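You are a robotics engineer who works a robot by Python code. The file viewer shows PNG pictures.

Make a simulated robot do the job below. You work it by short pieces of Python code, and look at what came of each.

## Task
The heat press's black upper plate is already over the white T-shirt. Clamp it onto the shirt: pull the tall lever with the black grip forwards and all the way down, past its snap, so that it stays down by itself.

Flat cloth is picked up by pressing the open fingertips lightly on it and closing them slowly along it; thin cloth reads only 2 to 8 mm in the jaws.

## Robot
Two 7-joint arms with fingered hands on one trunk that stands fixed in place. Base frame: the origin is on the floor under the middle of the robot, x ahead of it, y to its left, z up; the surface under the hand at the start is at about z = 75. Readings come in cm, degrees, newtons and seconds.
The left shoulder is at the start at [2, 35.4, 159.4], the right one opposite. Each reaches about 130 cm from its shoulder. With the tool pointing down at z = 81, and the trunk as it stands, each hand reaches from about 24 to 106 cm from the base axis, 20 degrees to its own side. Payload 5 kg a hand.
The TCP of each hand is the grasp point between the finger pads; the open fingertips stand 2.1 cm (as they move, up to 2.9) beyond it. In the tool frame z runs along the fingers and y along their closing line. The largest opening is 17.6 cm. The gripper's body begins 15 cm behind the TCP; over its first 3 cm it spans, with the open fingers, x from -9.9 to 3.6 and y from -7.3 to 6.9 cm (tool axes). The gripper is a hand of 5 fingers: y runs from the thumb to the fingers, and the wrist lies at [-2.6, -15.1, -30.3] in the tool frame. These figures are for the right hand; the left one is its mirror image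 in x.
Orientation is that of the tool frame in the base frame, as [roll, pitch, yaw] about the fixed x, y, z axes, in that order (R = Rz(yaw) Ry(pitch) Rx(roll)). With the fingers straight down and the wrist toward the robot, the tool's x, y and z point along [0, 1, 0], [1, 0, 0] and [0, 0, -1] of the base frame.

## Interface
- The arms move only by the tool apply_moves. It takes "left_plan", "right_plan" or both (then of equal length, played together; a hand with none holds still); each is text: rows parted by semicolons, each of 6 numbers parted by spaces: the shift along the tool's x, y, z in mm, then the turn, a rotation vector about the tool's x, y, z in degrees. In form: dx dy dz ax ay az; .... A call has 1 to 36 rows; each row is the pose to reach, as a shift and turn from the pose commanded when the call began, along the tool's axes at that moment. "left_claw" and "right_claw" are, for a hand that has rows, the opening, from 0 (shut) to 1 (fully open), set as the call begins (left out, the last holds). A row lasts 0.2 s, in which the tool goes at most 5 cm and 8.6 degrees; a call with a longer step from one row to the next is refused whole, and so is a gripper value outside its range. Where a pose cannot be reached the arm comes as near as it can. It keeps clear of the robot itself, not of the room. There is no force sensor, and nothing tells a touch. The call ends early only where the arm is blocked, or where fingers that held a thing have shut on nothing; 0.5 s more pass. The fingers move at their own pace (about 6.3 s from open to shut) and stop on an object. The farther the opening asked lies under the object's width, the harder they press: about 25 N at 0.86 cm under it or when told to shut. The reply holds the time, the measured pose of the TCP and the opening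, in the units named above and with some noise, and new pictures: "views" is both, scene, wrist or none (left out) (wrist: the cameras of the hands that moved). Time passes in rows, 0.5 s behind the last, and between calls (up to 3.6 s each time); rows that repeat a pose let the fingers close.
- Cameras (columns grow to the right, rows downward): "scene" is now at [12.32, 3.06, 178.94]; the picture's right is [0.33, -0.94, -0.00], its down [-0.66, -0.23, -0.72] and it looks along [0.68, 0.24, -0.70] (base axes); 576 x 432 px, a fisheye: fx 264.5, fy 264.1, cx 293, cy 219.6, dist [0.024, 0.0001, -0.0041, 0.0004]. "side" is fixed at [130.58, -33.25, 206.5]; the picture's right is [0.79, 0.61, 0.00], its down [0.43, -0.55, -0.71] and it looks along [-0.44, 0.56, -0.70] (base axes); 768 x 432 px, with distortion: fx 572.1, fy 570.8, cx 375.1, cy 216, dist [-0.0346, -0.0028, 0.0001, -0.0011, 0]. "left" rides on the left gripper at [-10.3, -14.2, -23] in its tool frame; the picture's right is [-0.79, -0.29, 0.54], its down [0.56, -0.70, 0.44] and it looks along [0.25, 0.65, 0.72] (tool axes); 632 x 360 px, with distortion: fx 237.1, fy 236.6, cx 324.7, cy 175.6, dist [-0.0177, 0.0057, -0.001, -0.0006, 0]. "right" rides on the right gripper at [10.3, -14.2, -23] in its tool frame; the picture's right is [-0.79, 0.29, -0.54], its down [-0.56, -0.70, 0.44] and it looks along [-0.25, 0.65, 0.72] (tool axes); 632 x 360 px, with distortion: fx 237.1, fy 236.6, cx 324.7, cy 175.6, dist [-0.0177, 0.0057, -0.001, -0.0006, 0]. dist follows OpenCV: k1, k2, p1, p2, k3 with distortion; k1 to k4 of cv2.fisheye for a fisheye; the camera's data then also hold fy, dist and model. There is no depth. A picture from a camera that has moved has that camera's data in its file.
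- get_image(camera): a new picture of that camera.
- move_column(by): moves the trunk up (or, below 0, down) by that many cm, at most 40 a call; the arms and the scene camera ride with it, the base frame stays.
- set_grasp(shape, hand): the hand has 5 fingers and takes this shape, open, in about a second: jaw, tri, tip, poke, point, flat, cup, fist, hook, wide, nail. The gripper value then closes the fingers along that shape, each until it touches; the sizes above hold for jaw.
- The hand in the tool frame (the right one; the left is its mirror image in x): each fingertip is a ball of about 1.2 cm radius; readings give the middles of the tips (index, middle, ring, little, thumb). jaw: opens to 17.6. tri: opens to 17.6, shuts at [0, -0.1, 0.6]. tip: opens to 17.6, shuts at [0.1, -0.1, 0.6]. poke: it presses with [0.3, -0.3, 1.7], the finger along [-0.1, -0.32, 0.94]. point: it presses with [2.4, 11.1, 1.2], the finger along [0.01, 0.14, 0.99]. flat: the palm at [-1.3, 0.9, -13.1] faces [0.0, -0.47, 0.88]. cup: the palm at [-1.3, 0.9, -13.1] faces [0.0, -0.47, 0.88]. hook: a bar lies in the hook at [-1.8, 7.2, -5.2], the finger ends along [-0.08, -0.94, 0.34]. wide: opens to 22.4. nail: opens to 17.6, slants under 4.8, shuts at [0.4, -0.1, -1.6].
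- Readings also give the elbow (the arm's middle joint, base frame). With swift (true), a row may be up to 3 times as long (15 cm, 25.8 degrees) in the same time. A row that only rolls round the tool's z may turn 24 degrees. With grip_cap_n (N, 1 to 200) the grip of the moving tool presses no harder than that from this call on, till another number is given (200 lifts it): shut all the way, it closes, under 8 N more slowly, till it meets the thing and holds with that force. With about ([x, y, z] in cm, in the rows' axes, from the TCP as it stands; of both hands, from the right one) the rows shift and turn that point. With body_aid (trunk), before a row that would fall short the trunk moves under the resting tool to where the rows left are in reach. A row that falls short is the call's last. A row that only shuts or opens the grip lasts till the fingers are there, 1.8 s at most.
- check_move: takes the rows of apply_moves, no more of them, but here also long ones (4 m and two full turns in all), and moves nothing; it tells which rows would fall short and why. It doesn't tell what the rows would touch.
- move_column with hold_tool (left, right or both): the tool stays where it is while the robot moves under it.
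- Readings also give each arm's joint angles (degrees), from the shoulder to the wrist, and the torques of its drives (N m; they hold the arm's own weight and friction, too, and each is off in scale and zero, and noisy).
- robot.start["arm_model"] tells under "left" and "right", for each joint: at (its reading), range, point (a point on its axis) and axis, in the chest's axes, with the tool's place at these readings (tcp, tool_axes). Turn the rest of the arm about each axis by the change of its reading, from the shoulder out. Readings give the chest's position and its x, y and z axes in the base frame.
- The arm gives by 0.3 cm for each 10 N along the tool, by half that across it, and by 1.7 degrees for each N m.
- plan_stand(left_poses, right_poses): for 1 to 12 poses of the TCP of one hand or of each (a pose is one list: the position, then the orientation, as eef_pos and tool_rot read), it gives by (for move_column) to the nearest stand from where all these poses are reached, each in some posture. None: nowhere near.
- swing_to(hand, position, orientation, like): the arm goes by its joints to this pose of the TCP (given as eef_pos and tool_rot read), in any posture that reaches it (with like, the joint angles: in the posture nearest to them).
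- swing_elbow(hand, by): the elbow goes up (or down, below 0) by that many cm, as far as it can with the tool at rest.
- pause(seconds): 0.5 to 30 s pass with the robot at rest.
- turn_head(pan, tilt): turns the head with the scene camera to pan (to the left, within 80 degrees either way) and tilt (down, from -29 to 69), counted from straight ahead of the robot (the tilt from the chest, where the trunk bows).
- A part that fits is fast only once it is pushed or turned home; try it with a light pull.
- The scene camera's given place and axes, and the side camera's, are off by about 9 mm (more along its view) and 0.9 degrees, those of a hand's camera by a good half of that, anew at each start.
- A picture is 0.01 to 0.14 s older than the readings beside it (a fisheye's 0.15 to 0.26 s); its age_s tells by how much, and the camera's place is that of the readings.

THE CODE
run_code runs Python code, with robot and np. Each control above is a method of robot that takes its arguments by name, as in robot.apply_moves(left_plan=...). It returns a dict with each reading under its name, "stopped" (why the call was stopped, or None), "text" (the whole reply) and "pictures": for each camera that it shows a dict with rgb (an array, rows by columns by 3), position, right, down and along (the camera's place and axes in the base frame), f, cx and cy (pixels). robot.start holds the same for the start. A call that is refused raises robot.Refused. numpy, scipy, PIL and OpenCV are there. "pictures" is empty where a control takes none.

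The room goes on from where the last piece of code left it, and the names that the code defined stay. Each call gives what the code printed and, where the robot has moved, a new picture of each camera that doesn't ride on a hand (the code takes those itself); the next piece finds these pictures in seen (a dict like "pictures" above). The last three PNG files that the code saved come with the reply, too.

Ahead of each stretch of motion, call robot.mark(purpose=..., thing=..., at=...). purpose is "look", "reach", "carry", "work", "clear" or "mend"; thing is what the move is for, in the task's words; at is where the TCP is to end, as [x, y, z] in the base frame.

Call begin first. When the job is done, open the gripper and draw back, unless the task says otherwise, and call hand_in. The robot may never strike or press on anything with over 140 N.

Request:
begin()

```text
The code runs in /workdir/runs/start0.
time: 0.0
left_eef_pos: [69.69, 43.89, 145.21]
left_tool_rot: [-180.0, -0.1, 89.9]
left_opening: 17.59
left_shape: jaw
left_fingertips: [[-1.12, 9.98, 0.58], [1.89, 10.01, 0.71], [4.77, 10.1, 0.05], [7.45, 9.79, -3.21], [0.0, -10.1, 0.39]]
left_joint angles: [-22.3, 126.4, 27.9, 120.7, 86.9, -49.5, 58.6]
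left_joint torques: [46.67, 28.33, 27.34, -15.79, -3.68, 2.46, 0.69]
left_elbow: [16.51, 74.25, 187.13]
right_eef_pos: [88.55, -31.11, 144.13]
right_tool_rot: [180.0, 0.1, 90.0]
right_opening: 17.58
right_shape: jaw
right_fingertips: [[1.08, 9.99, 0.6], [-1.9, 9.97, 0.68], [-4.78, 10.12, -0.04], [-7.52, 9.8, -3.25], [0.09, -10.03, 0.37]]
right_joint angles: [87.4, 41.1, -67.3, 94.3, -119.8, 86.4, -132.0]
right_joint torques: [75.37, 0.43, 34.32, 5.08, -3.65, -3.83, 0.34]
right_elbow: [41.67, -65.8, 159.43]
trunk travel left (down, up): [-75.2, 4.9]
chest position: [2.36, 0.07, 159.44]
chest axes: [[0.9999, -0.0002, -0.015], [0.0002, 1.0, -0.0001], [0.015, 0.0001, 0.9999]]
head pan, tilt: [19.4, 43.3]
at 0 s; pictures: scene, side
```

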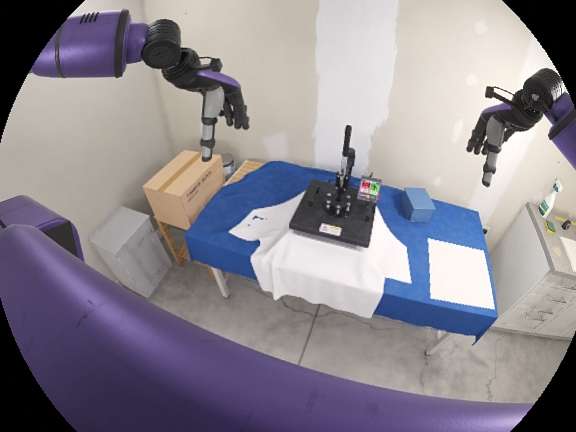

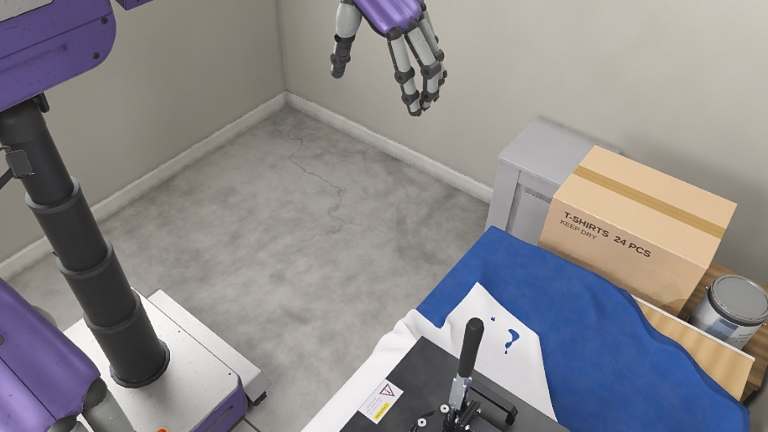

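```python
from PIL import Image
import cv2, json
print(robot.start.keys())
print(robot.start['arm_model'])
P={}
for c in ['scene','side','left','right']:
    r=robot.get_image(camera=c)
    P[c]=r['pictures'][c]
    print(c,{k:v for k,v in P[c].items() if k!='rgb'})
def crop(p,box,s,name):
    im=Image.fromarray(p['rgb']).crop(box)
    im=im.resize((im.width*s,im.height*s),Image.BICUBIC); im.save(name)
crop(P['scene'],(270,110,410,270),6,'a.png')
crop(P['side'],(340,290,580,432),5,'b.png')
Image.fromarray(np.vstack([P['left']['rgb'],P['right']['rgb']])).resize((1264,1440),Image.BICUBIC).save('c.png')
```

```text
dict_keys(['stopped', 'text', 'time', 'left_eef_pos', 'left_tool_rot', 'left_opening', 'left_shape', 'left_fingertips', 'left_joint angles', 'left_joint torques', 'left_elbow', 'right_eef_pos', 'right_tool_rot', 'right_opening', 'right_shape', 'right_fingertips', 'right_joint angles', 'right_joint torques', 'right_elbow', 'trunk travel left (down, up)', 'chest position', 'chest axes', 'head pan, tilt', 'pictures', 'arm_model'])
{'left': {'at': [-22.26, 126.39, 27.91, 120.71, 86.88, -49.49, 58.55], 'range': [[-66.0, 170.0], [-23.0, 147.0], [-147.0, 147.0], [2.0, 144.0], [-164.0, 164.0], [-115.0, 115.0], [-172.0, 172.0]], 'point': [[-0.32, 26.83, 0.04], [-0.32, 35.4, 0.04], [2.93, 47.46, 8.31], [14.03, 74.56, 27.71], [27.06, 67.0, 25.71], [49.46, 46.64, 17.62], [52.91, 46.64, 13.33]], 'axis': [[0.0, -1.0, -0.0001], [0.9309, 0.0, -0.3653], [-0.2168, -0.8049, -0.5524], [0.1758, 0.5244, -0.8331], [-0.7149, 0.6498, 0.2581], [-0.6662, -0.5209, -0.5337], [-0.6258, 0.0012, 0.78]], 'slides': [False, False, False, False, False, False, False], 'tcp': [65.45, 43.99, -12.18], 'tool_axes': [[0.0014, 1.0, -0.0004], [0.9995, -0.0014, 0.0304], [0.0304, -0.0004, -0.9995]]}, 'right':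 {'at': [87.36, 41.14, -67.34, 94.27, -119.76, 86.38, -132.0], 'range': [[-66.0, 170.0], [-23.0, 147.0], [-147.0, 147.0], [2.0, 144.0], [-164.0, 164.0], [-115.0, 115.0], [-172.0, 172.0]], 'point': [[-0.32, -26.85, 0.03], [-0.32, -35.42, 0.03], [10.96, -45.28, -0.32], [39.53, -65.71, 0.19], [50.74, -56.99, 5.62], [68.32, -33.75, 17.11], [71.76, -33.75, 12.81]], 'axis': [[0.0, -1.0, -0.0001], [-0.0314, 0.0001, -0.9995], [0.7527, -0.6579, -0.0237], [-0.2243, -0.2902, 0.9303], [0.5612, 0.742, 0.3668], [-0.5802, 0.6687, -0.4649], [0.6244, -0.0012, -0.7811]], 'slides': [False, False, False, False, False, False, False], 'tcp': [84.26, -31.16, -12.72], 'tool_axes': [[0.0003, 1.0, -0.0013], [0.9996, -0.0003, 0.0286], [0.0286, -0.0013, -0.9996]]}}
scene {'position': array([ 12.32,   3.06, 178.94]), 'right': array([ 0.3314, -0.9435, -0.0048]), 'down': array([-0.657 , -0.2271, -0.7188]), 'along': array([ 0.6771,  0.2413, -0.6952]), 'f': 264.5, 'cx': 293.0, 'cy': 219.6, 'fy': 264.1, 'dist': array([ 0.024 ,  0.0001, -0.0041,  0.0004]), 'model': 'fisheye', 'age_s': 0.242}
side {'position': array([130.58, -33.25, 206.5 ]), 'right': array([0.7893, 0.614 , 0.    ]), 'down': array([ 0.4316, -0.5548, -0.7113]), 'along': array([-0.4367,  0.5614, -0.7029]), 'f': 572.1, 'cx': 375.1, 'cy': 216.0, 'fy': 570.8, 'dist': array([-0.0346, -0.0028,  0.0001, -0.0011,  0.    ]), 'model': 'radial', 'age_s': 0.033}
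left {'position': array([ 55.57,  33.73, 168.17]), 'right': array([-0.2881, -0.7913, -0.5393]), 'down': array([-0.7013,  0.5578, -0.4439]), 'along': array([ 0.652 ,  0.2503, -0.7157]), 'f': 237.1, 'cx': 324.7, 'cy': 175.6, 'fy': 236.6, 'dist': array([-0.0177,  0.0057, -0.001 , -0.0006,  0.    ]), 'model': 'radial', 'age_s': 0.021}
right {'position': array([ 74.44, -20.76, 167.08]), 'right': array([ 0.2882, -0.7907,  0.5402]), 'down': array([-0.7031, -0.5577, -0.4412]), 'along': array([ 0.6501, -0.2526, -0.7167]), 'f': 237.1, 'cx': 324.7, 'cy': 175.6, 'fy': 236.6, 'dist': array([-0.0177,  0.0057, -0.001 , -0.0006,  0.    ]), 'model': 'radial', 'age_s': 0.048}
at 0 s; pictures: a.png, b.png, c.png
```

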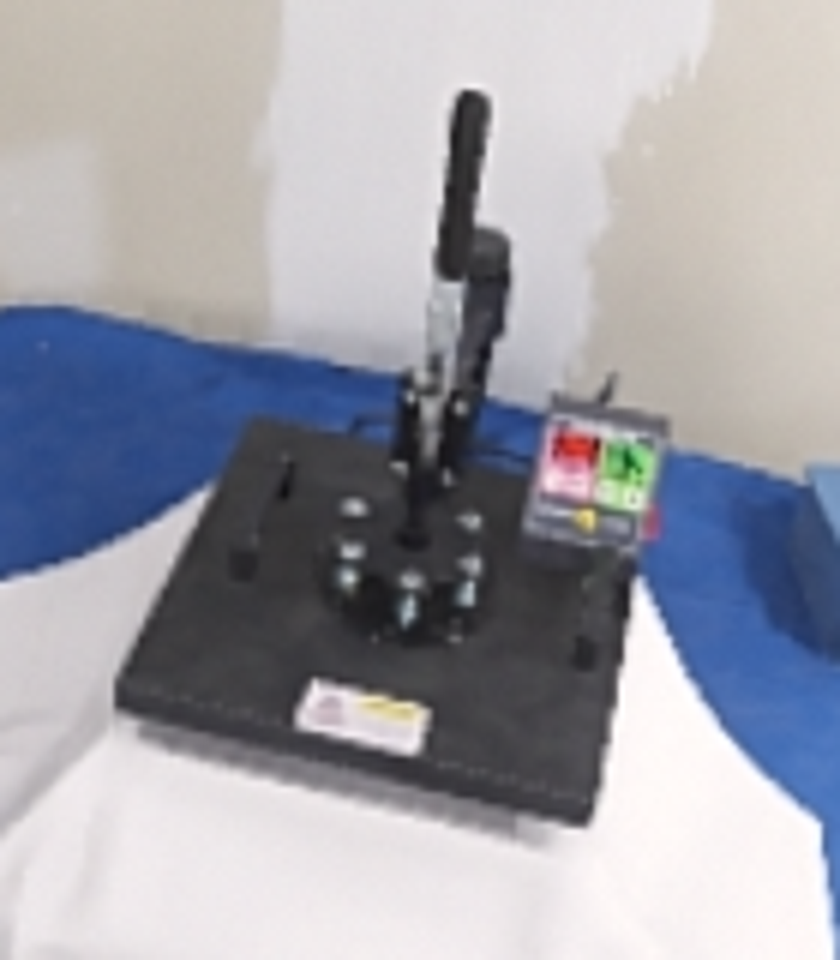

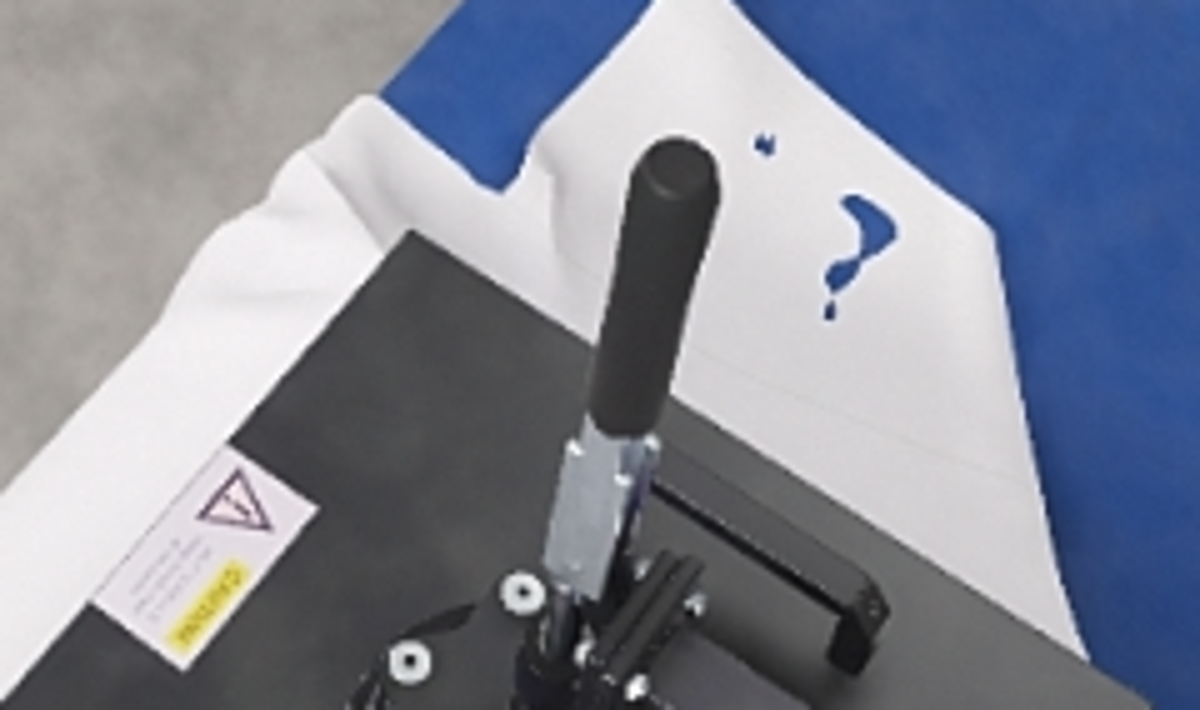

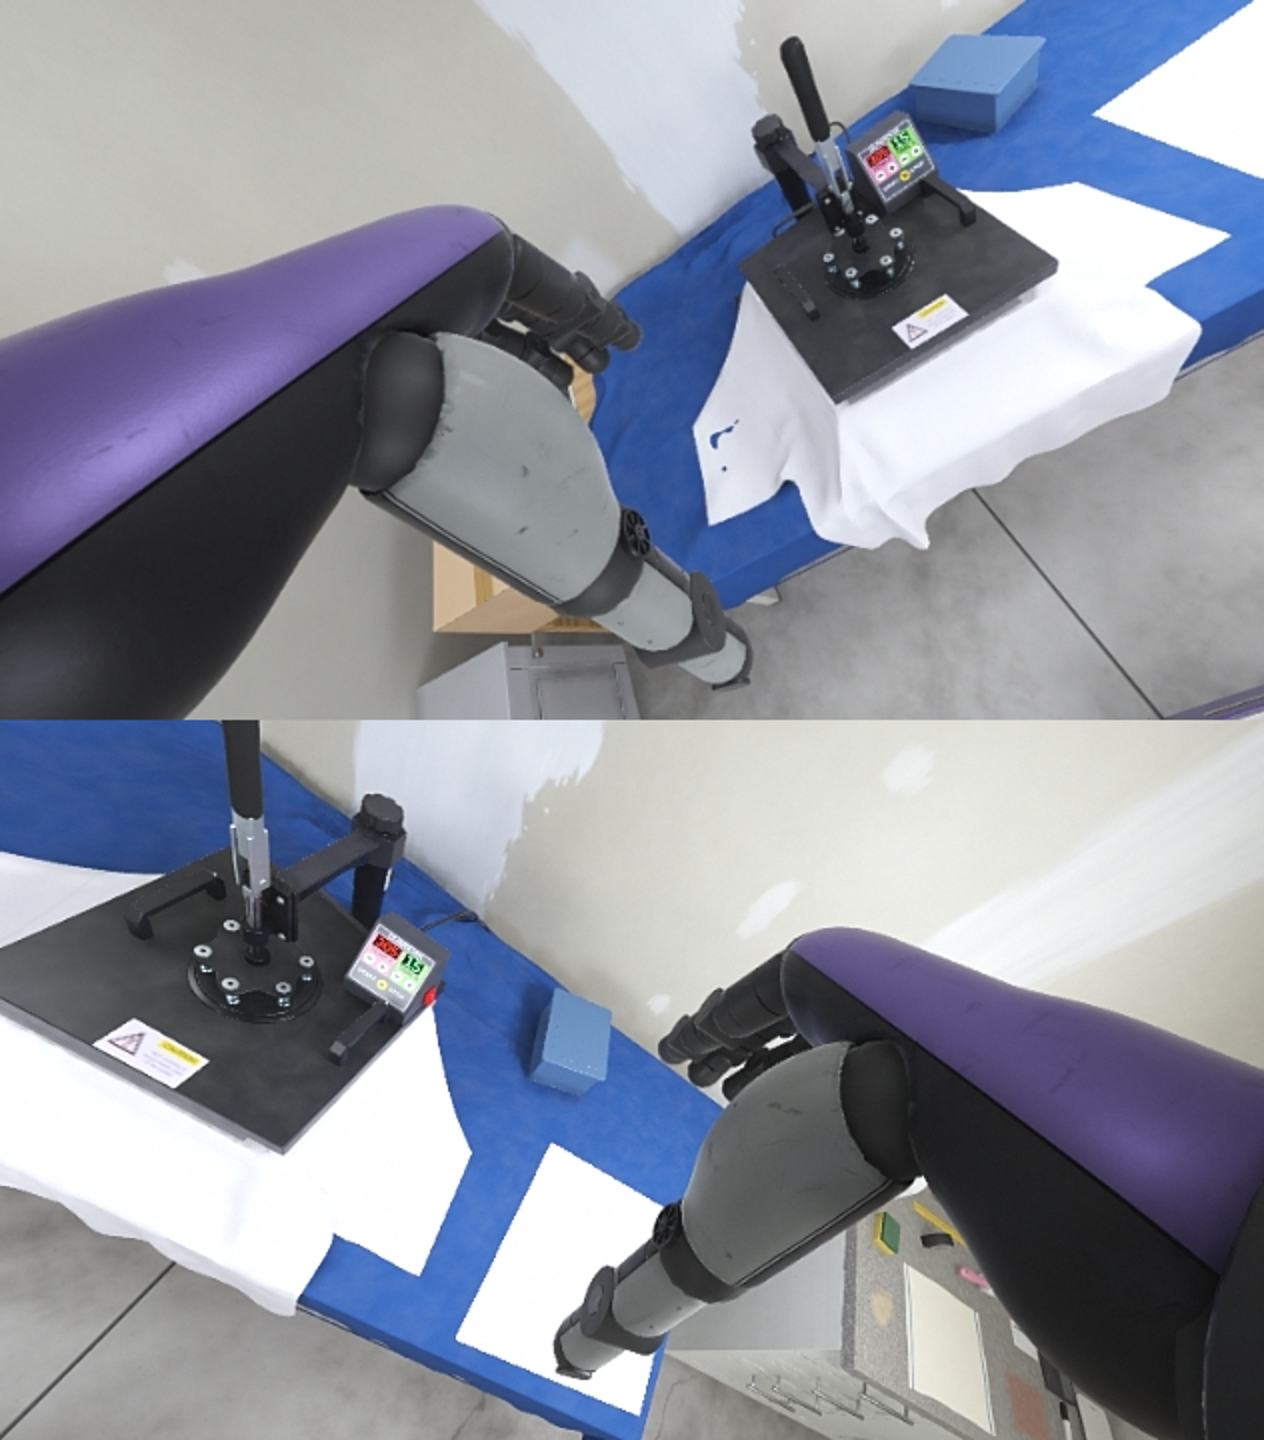

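```python
def avg(c,n=6):
    ps=[robot.get_image(camera=c)['pictures'][c] for i in range(n)]
    p=dict(ps[0]); p['rgb']=np.mean([q['rgb'].astype(float) for q in ps],0).round().astype(np.uint8); return p
for c in P: P[c]=avg(c)
from PIL import ImageDraw
def crop(p,box,s,name,g=0.6,grid=10,pts=None):
    a=(255*(p['rgb']/255.)**g).astype(np.uint8)
    im=Image.fromarray(a).crop(box)
    im=im.resize((im.width*s,im.height*s),Image.BICUBIC)
    d=ImageDraw.Draw(im)
    for x in range(box[0],box[2]):
        if x%grid==0:
            X=(x-box[0]+.5)*s; d.line([X,0,X,8],fill='red'); d.text((X+2,8),str(x),fill='red')
    for y in range(box[1],box[3]):
        if y%grid==0:
            Y=(y-box[1]+.5)*s; d.line([0,Y,8,Y],fill='red'); d.text((10,Y-4),str(y),fill='red')
    if pts is not None:
        for (x,y) in pts:
            X=(x-box[0]+.5)*s;Y=(y-box[1]+.5)*s
            d.ellipse([X-3,Y-3,X+3,Y+3],outline='lime')
    im.save(name)
crop(P['left'],(365,10,465,150),9,'a.png')
crop(P['right'],(85,0,215,160),8,'b.png')
crop(P['side'],(410,310,530,432),9,'c.png')
```

```text
at 0 s; pictures: a.png, b.png, c.png
```

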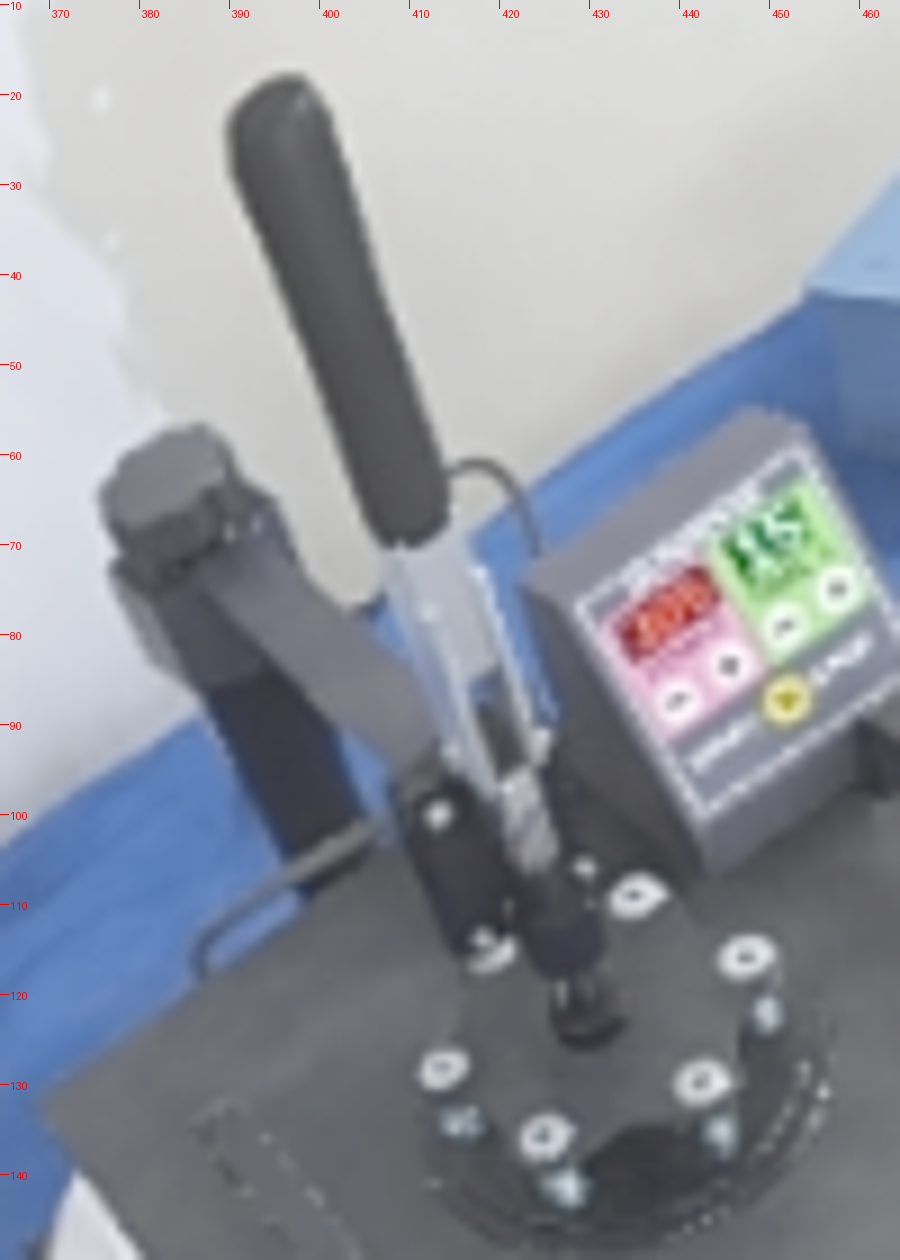

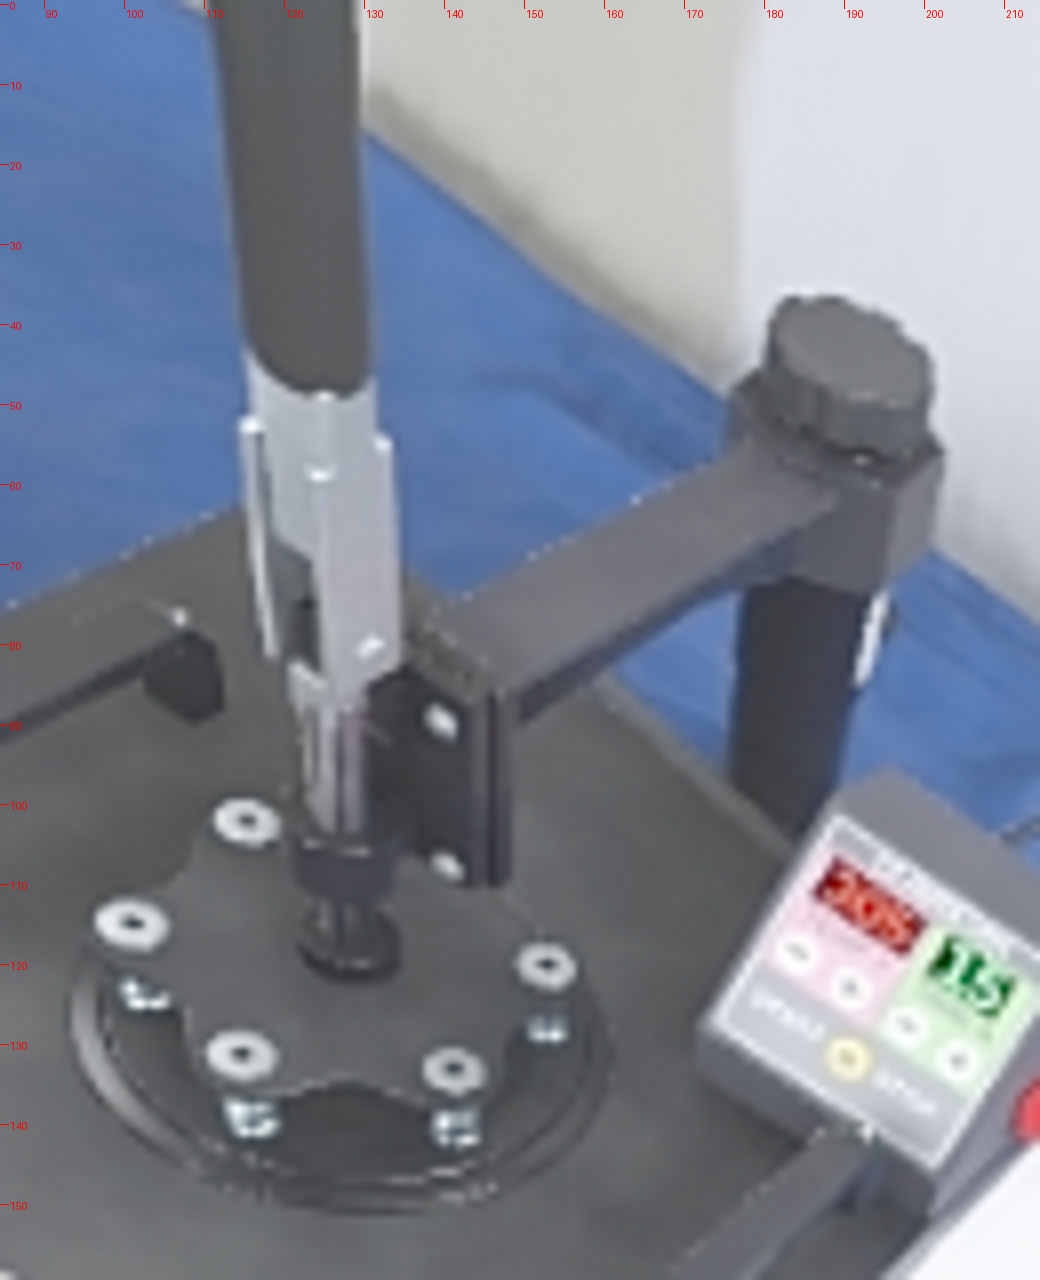

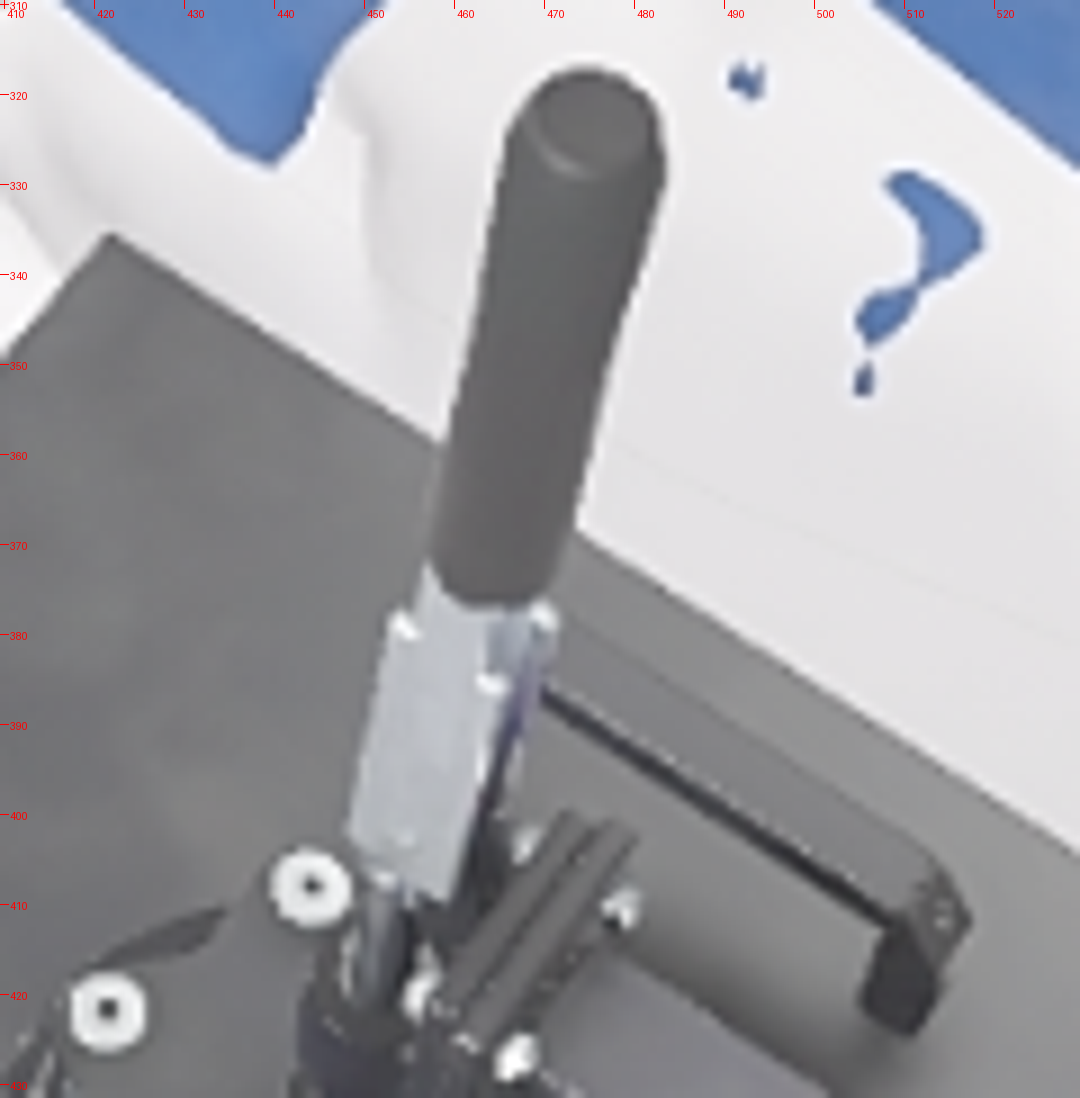

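```python
crop(P['left'],(360,90,540,215),7,'a.png')
crop(P['right'],(0,55,230,225),6,'b.png')
crop(P['scene'],(280,115,390,255),9,'c.png')
```

```text
at 0 s; pictures: a.png, b.png, c.png
```

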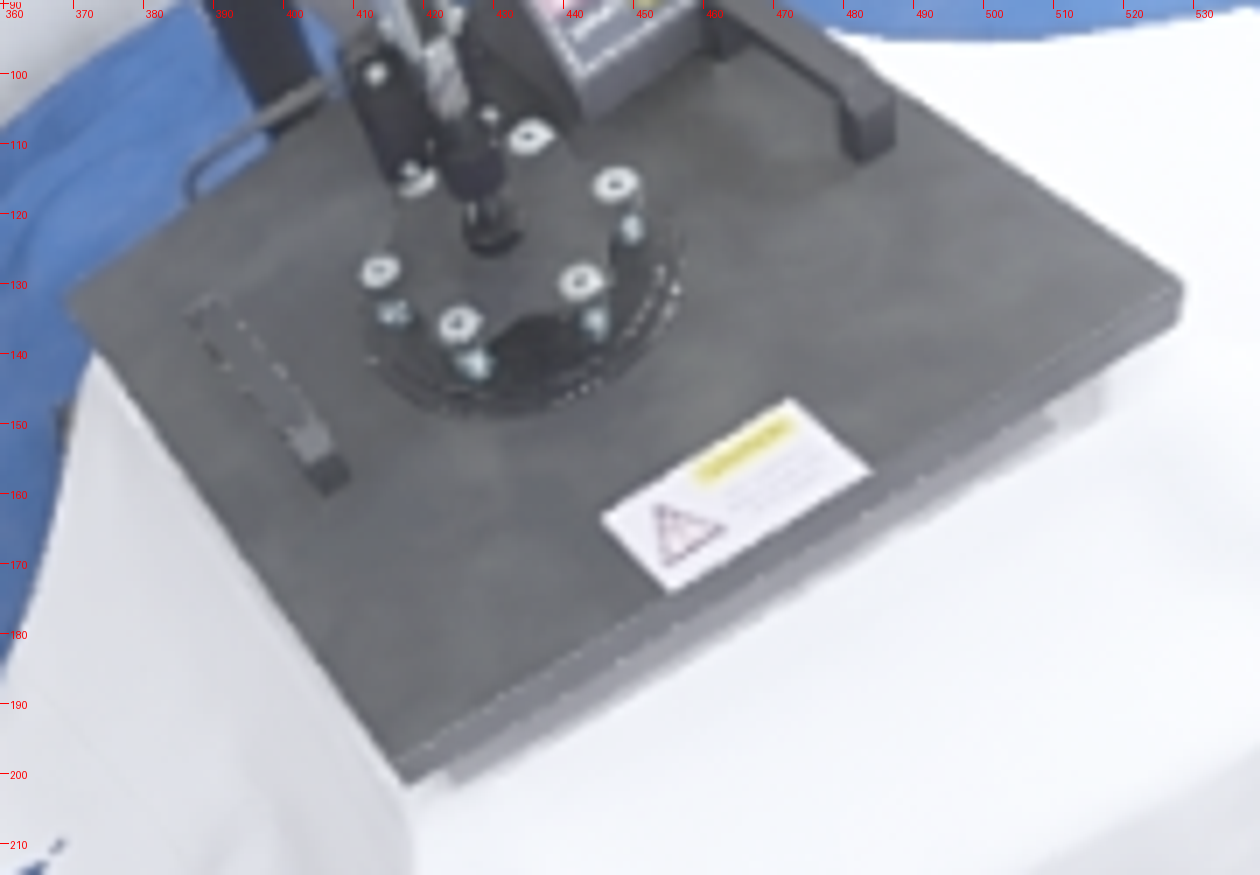

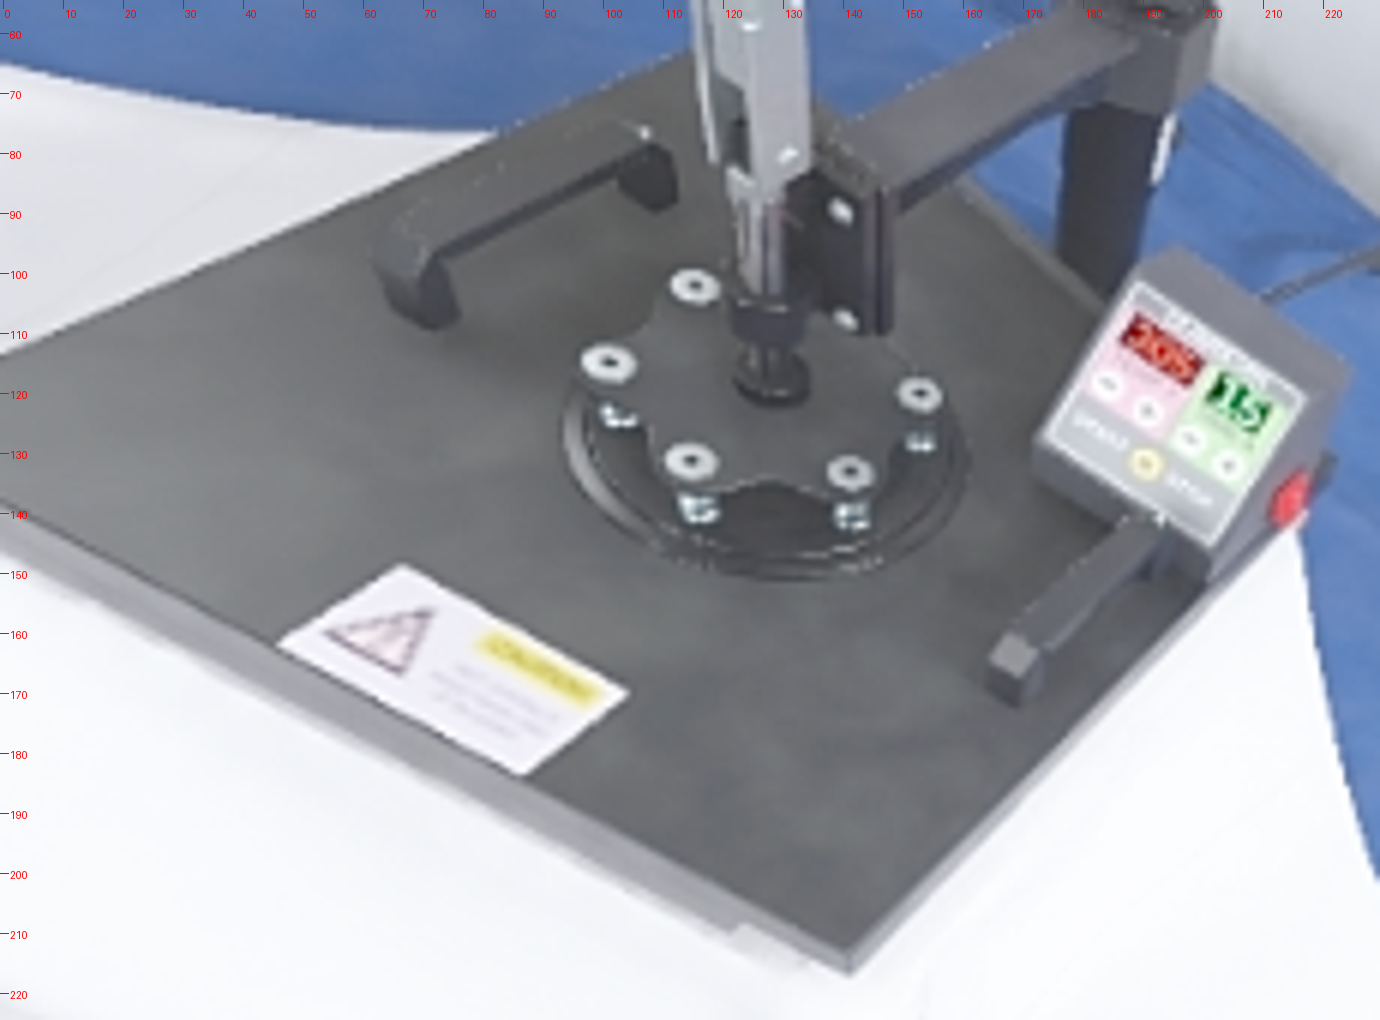

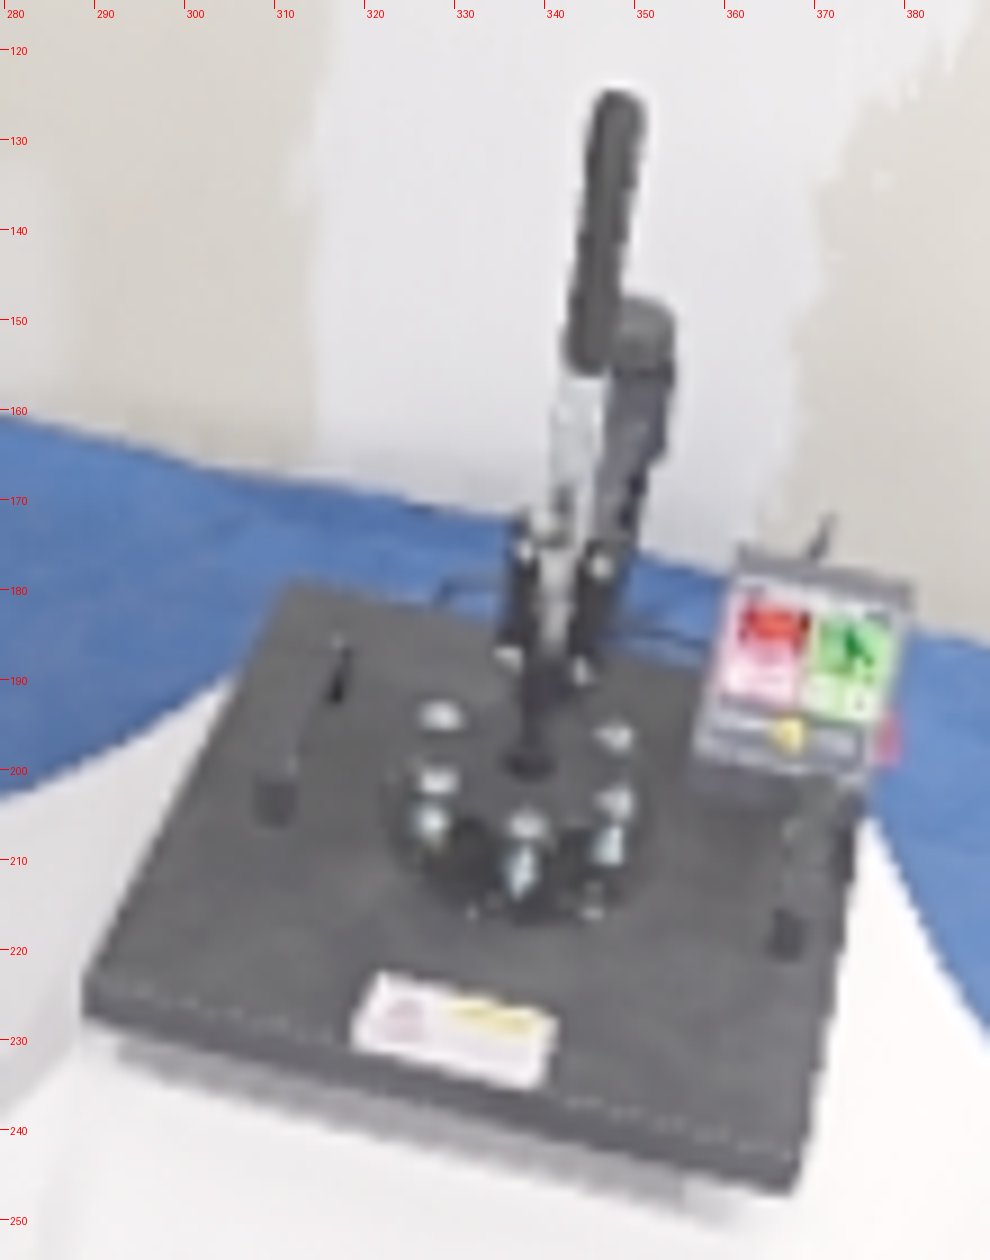

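```python
crop(P['side'],(330,325,470,432),8,'d.png')
```

```text
at 0 s; pictures: d.png
```

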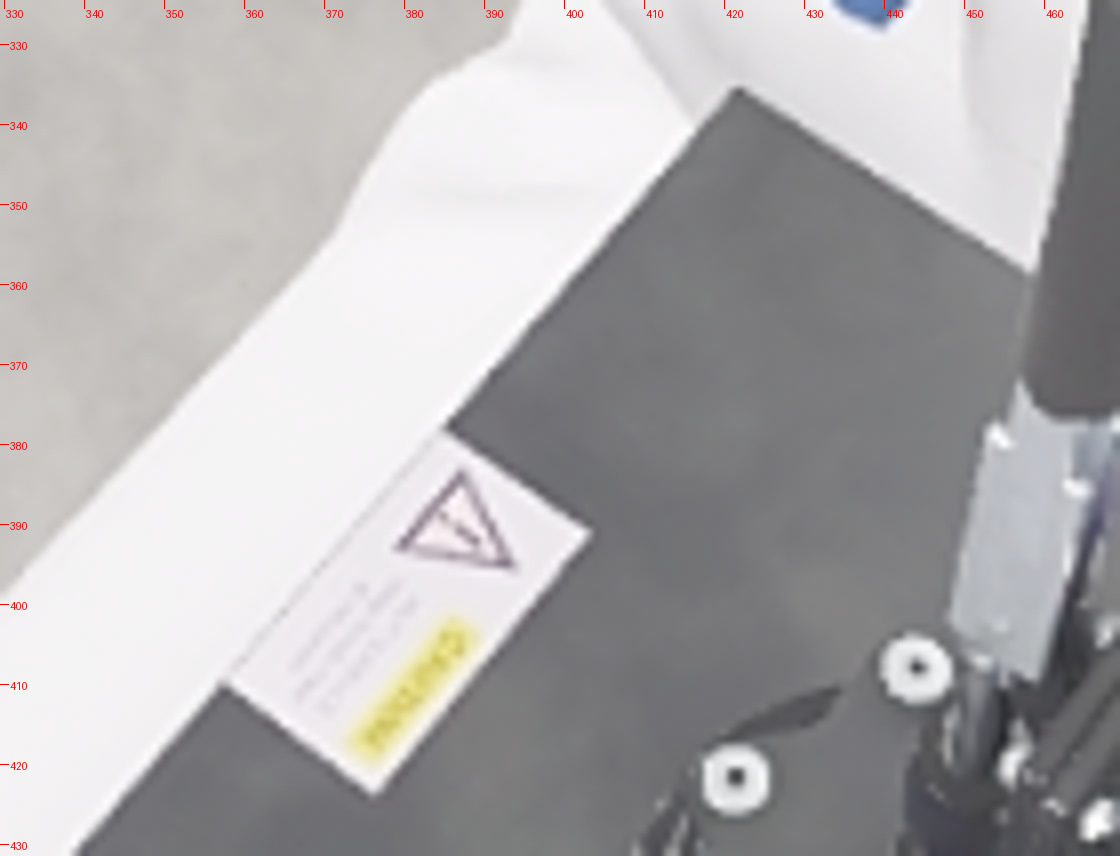

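```python
from scipy.spatial.transform import Rotation as Rot
from scipy.optimize import least_squares
np.set_printoptions(precision=2,suppress=True,linewidth=150)
def proj(p,X,d=None):
    X=np.atleast_2d(X).astype(float)
    R=np.array([p['right'],p['down'],p['along']]); t=np.array(p['position'])
    Xc=(X-t)@R.T
    if d is not None:
        Xc=Rot.from_rotvec(np.radians(d[3:])).apply(Xc-d[:3])
    x=Xc[:,0]/Xc[:,2]; y=Xc[:,1]/Xc[:,2]; k=p['dist']
    r2=x*x+y*y
    if p['model']=='fisheye':
        r=np.sqrt(r2); th=np.arctan(r); s=th*(1+k[0]*th**2+k[1]*th**4+k[2]*th**6+k[3]*th**8)/r
        u,v=x*s,y*s
    else:
        s=1+k[0]*r2+k[1]*r2**2+k[4]*r2**3
        u=x*s+2*k[2]*x*y+k[3]*(r2+2*x*x); v=y*s+k[2]*(r2+2*y*y)+2*k[3]*x*y
    return np.c_[p['f']*u+p['cx'],p['fy']*v+p['cy']]
obs={
'labFL':dict(left=(455.3,174.3),right=(45.3,161.8),side=(385,378),scene=(318.3,230.8)),
'labFR':dict(left=(484.3,157),right=(86.5,183.8),side=(357.5,409.7),scene=(339.3,235.5)),
'labBL':dict(left=(445.2,163.5),right=(66.5,148),side=(403.7,391),scene=(321.6,222.4)),
'labBR':dict(left=(472.2,146.2),right=(104.5,169.8),side=(376.2,424),scene=(341.5,227.2)),
'plFL':dict(left=(415.6,198.5),side=(421.7,335.2),scene=(288.8,223)),
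'plFR':dict(left=(528.7,130),right=(140.8,213.5),scene=(369,243)),
'plBL':dict(left=(368.5,132),scene=(311.5,178.7)),
'bF':dict(left=(442.5,129.7),right=(114.6,131.2),scene=(338,206.3),side=(421.4,421.5)),
'bLF':dict(left=(425,135.7),right=(101,114.7),scene=(328,201.3),side=(444,407.8)),
'bLB':dict(left=(413.7,128.3),right=(115.3,102),scene=(328.5,194)),
'bRF':dict(left=(447.4,115.8),right=(141.2,133),scene=(348.2,203.5)),
'bRB':dict(left=(435,109),right=(152.8,120),scene=(348,196.3)),
'yel':dict(left=(452,87.2),right=(190.4,131.6),scene=(367.3,196)),
'knob':dict(left=(382.7,62.5),right=(190.7,43.5),scene=(350.6,150)),
'top':dict(left=(394.5,20.3),side=(475,323),scene=(348.3,125.6)),
'gripbot':dict(left=(409.8,67),right=(123,44),side=(464.3,371),scene=(344.7,154.5)),
'rodfoot':dict(left=(429.8,122),right=(128,116.5),scene=(338.3,198.8)),
}
cams=['left','right','side','scene']; names=list(obs)
sig={'left':(.5,.5),'right':(.5,.5),'side':(.9,.9),'scene':(.9,.9)}
def res(v):
    D=v[:24].reshape(4,6); X=v[24:].reshape(-1,3); r=[]
    for i,n in enumerate(names):
        for c,uv in obs[n].items():
            r+=list((proj(P[c],X[i],D[cams.index(c)])[0]-uv)/.5)
    for j,c in enumerate(cams):
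        r+=list(D[j,:3]/sig[c][0]*1.5)+list(D[j,3:]/sig[c][1]*1.5)
    return np.array(r)
s=least_squares(res,np.r_[np.zeros(24),np.tile([90,10,95],len(names))],loss='soft_l1')
D=dict(zip(cams,s.x[:24].reshape(4,6))); X=dict(zip(names,s.x[24:].reshape(-1,3)))
print(D)
for n in names: print(n,X[n],{c:(proj(P[c],X[n],D[c])[0]-uv) for c,uv in obs[n].items()})
```

```text
{'left': array([-0.12, -0.12,  0.83, -0.02,  0.  ,  0.03]), 'right': array([ 0.09,  0.05, -0.32,  0.01,  0.19,  0.27]), 'side': array([-0.21,  0.15,  0.19, -0.17, -0.27,  0.75]), 'scene': array([-0.02,  0.3 , -0.24,  0.01,  0.  ,  0.08])}
labFL [93.22 19.74 92.38] {'left': array([-0.11, -0.  ]), 'right': array([-0.18,  0.09]), 'side': array([-0.03,  0.2 ]), 'scene': array([ 0.15, -0.23])}
labFR [93.2  10.16 92.45] {'left': array([-0.31, -0.24]), 'right': array([0.02, 0.17]), 'side': array([-0.17,  0.01]), 'scene': array([-0.31,  0.02])}
labBL [98.35 19.73 92.59] {'left': array([-0.08, -0.37]), 'right': array([-0.03,  0.08]), 'side': array([ 0.02, -0.03]), 'scene': array([-0.16,  0.31])}
labBR [98.32 10.17 92.57] {'left': array([ 0.23, -0.01]), 'right': array([ 0.25, -0.09]), 'side': array([ 0.15, -0.24]), 'scene': array([-0.11,  0.37])}
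plFL [93.14 33.96 92.51] {'left': array([-0.15, -0.12]), 'side': array([-0.05, -0.03]), 'scene': array([0.03, 0.22])}
plFR [93.21 -3.67 92.21] {'left': array([ 0.07, -0.05]), 'right': array([-0.01, -0.15]), 'scene': array([-0.06,  0.19])}
plBL [130.8   34.07  92.61] {'left': array([-0.  ,  0.06]), 'scene': array([ 0.06, -0.05])}
bF [106.51  14.16  97.69] {'left': array([ 0.09, -0.03]), 'right': array([-0.09,  0.04]), 'scene': array([ 0.01, -0.08]), 'side': array([0.07, 0.04])}
bLF [108.44  19.42  97.73] {'left': array([ 0.08, -0.04]), 'right': array([-0.1 ,  0.17]), 'scene': array([ 0.19, -0.06]), 'side': array([ 0.18, -0.05])}
bLB [114.07  20.5   97.61] {'left': array([-0.08,  0.04]), 'right': array([-0.04, -0.03]), 'scene': array([0.25, 0.08])}
bRF [110.21   9.89  97.63] {'left': array([0.03, 0.03]), 'right': array([ 0.01, -0.04]), 'scene': array([0.02, 0.01])}
bRB [115.74  10.9   97.62] {'left': array([0.05, 0.19]), 'right': array([ 0. , -0.1]), 'scene': array([ 0.24, -0.06])}
yel [119.58   1.65  97.56] {'left': array([0.15, 0.23]), 'right': array([ 0.06, -0.12]), 'scene': array([ 0.06, -0.15])}
knob [136.06  15.45 112.39] {'left': array([0.32, 0.07]), 'right': array([ 0.15, -0.03]), 'scene': array([-0.76, -0.24])}
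top [112.35  14.84 136.05] {'left': array([-0.44,  0.06]), 'side': array([-0.18,  0.07]), 'scene': array([ 0.25, -0.07])}
gripbot [112.41  15.05 122.18] {'left': array([0.27, 0.06]), 'right': array([ 0.07, -0.22]), 'side': array([0.03, 0.01]), 'scene': array([-0.14,  0.19])}
rodfoot [112.15  15.26  97.83] {'left': array([-0.11,  0.01]), 'right': array([-0.02,  0.33]), 'scene': array([-0.05, -0.48])}
at 0 s; pictures: none, as the robot has not moved
```

```python
def rect(p,d,y,xr=(104,122),zr=(96,138),s=24,g=.6):
    xs=np.arange(xr[0],xr[1],1/s); zs=np.arange(zr[1],zr[0],-1/s)
    XX,ZZ=np.meshgrid(xs,zs)
    uv=proj(p,np.c_[XX.ravel(),np.full(XX.size,y),ZZ.ravel()],d).reshape(*XX.shape,2).astype(np.float32)
    a=(255*(p['rgb']/255.)**g).astype(np.uint8)
    im=Image.fromarray(cv2.remap(a,uv[...,0],uv[...,1],cv2.INTER_CUBIC)); dr=ImageDraw.Draw(im)
    for x in range(xr[0],xr[1],2): dr.line([(x-xr[0])*s,0,(x-xr[0])*s,8],fill='red'); dr.text(((x-xr[0])*s,8),str(x),fill='red')
    for z in range(zr[0],zr[1],2): dr.line([0,(zr[1]-z)*s,8,(zr[1]-z)*s],fill='red'); dr.text((10,(zr[1]-z)*s-4),str(z),fill='red')
    return np.array(im)
Image.fromarray(np.hstack([rect(P['right'],D['right'],13.5),rect(P['side'],D['side'],13.5),rect(P['left'],D['left'],16.6)])).save('a.png')
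crop(P['right'],(105,40,155,125),16,'b.png',g=.8,grid=5)
crop(P['side'],(435,365,490,432),16,'c.png',g=.8,grid=5)
```

```text
at 0 s; pictures: a.png, b.png, c.png
```

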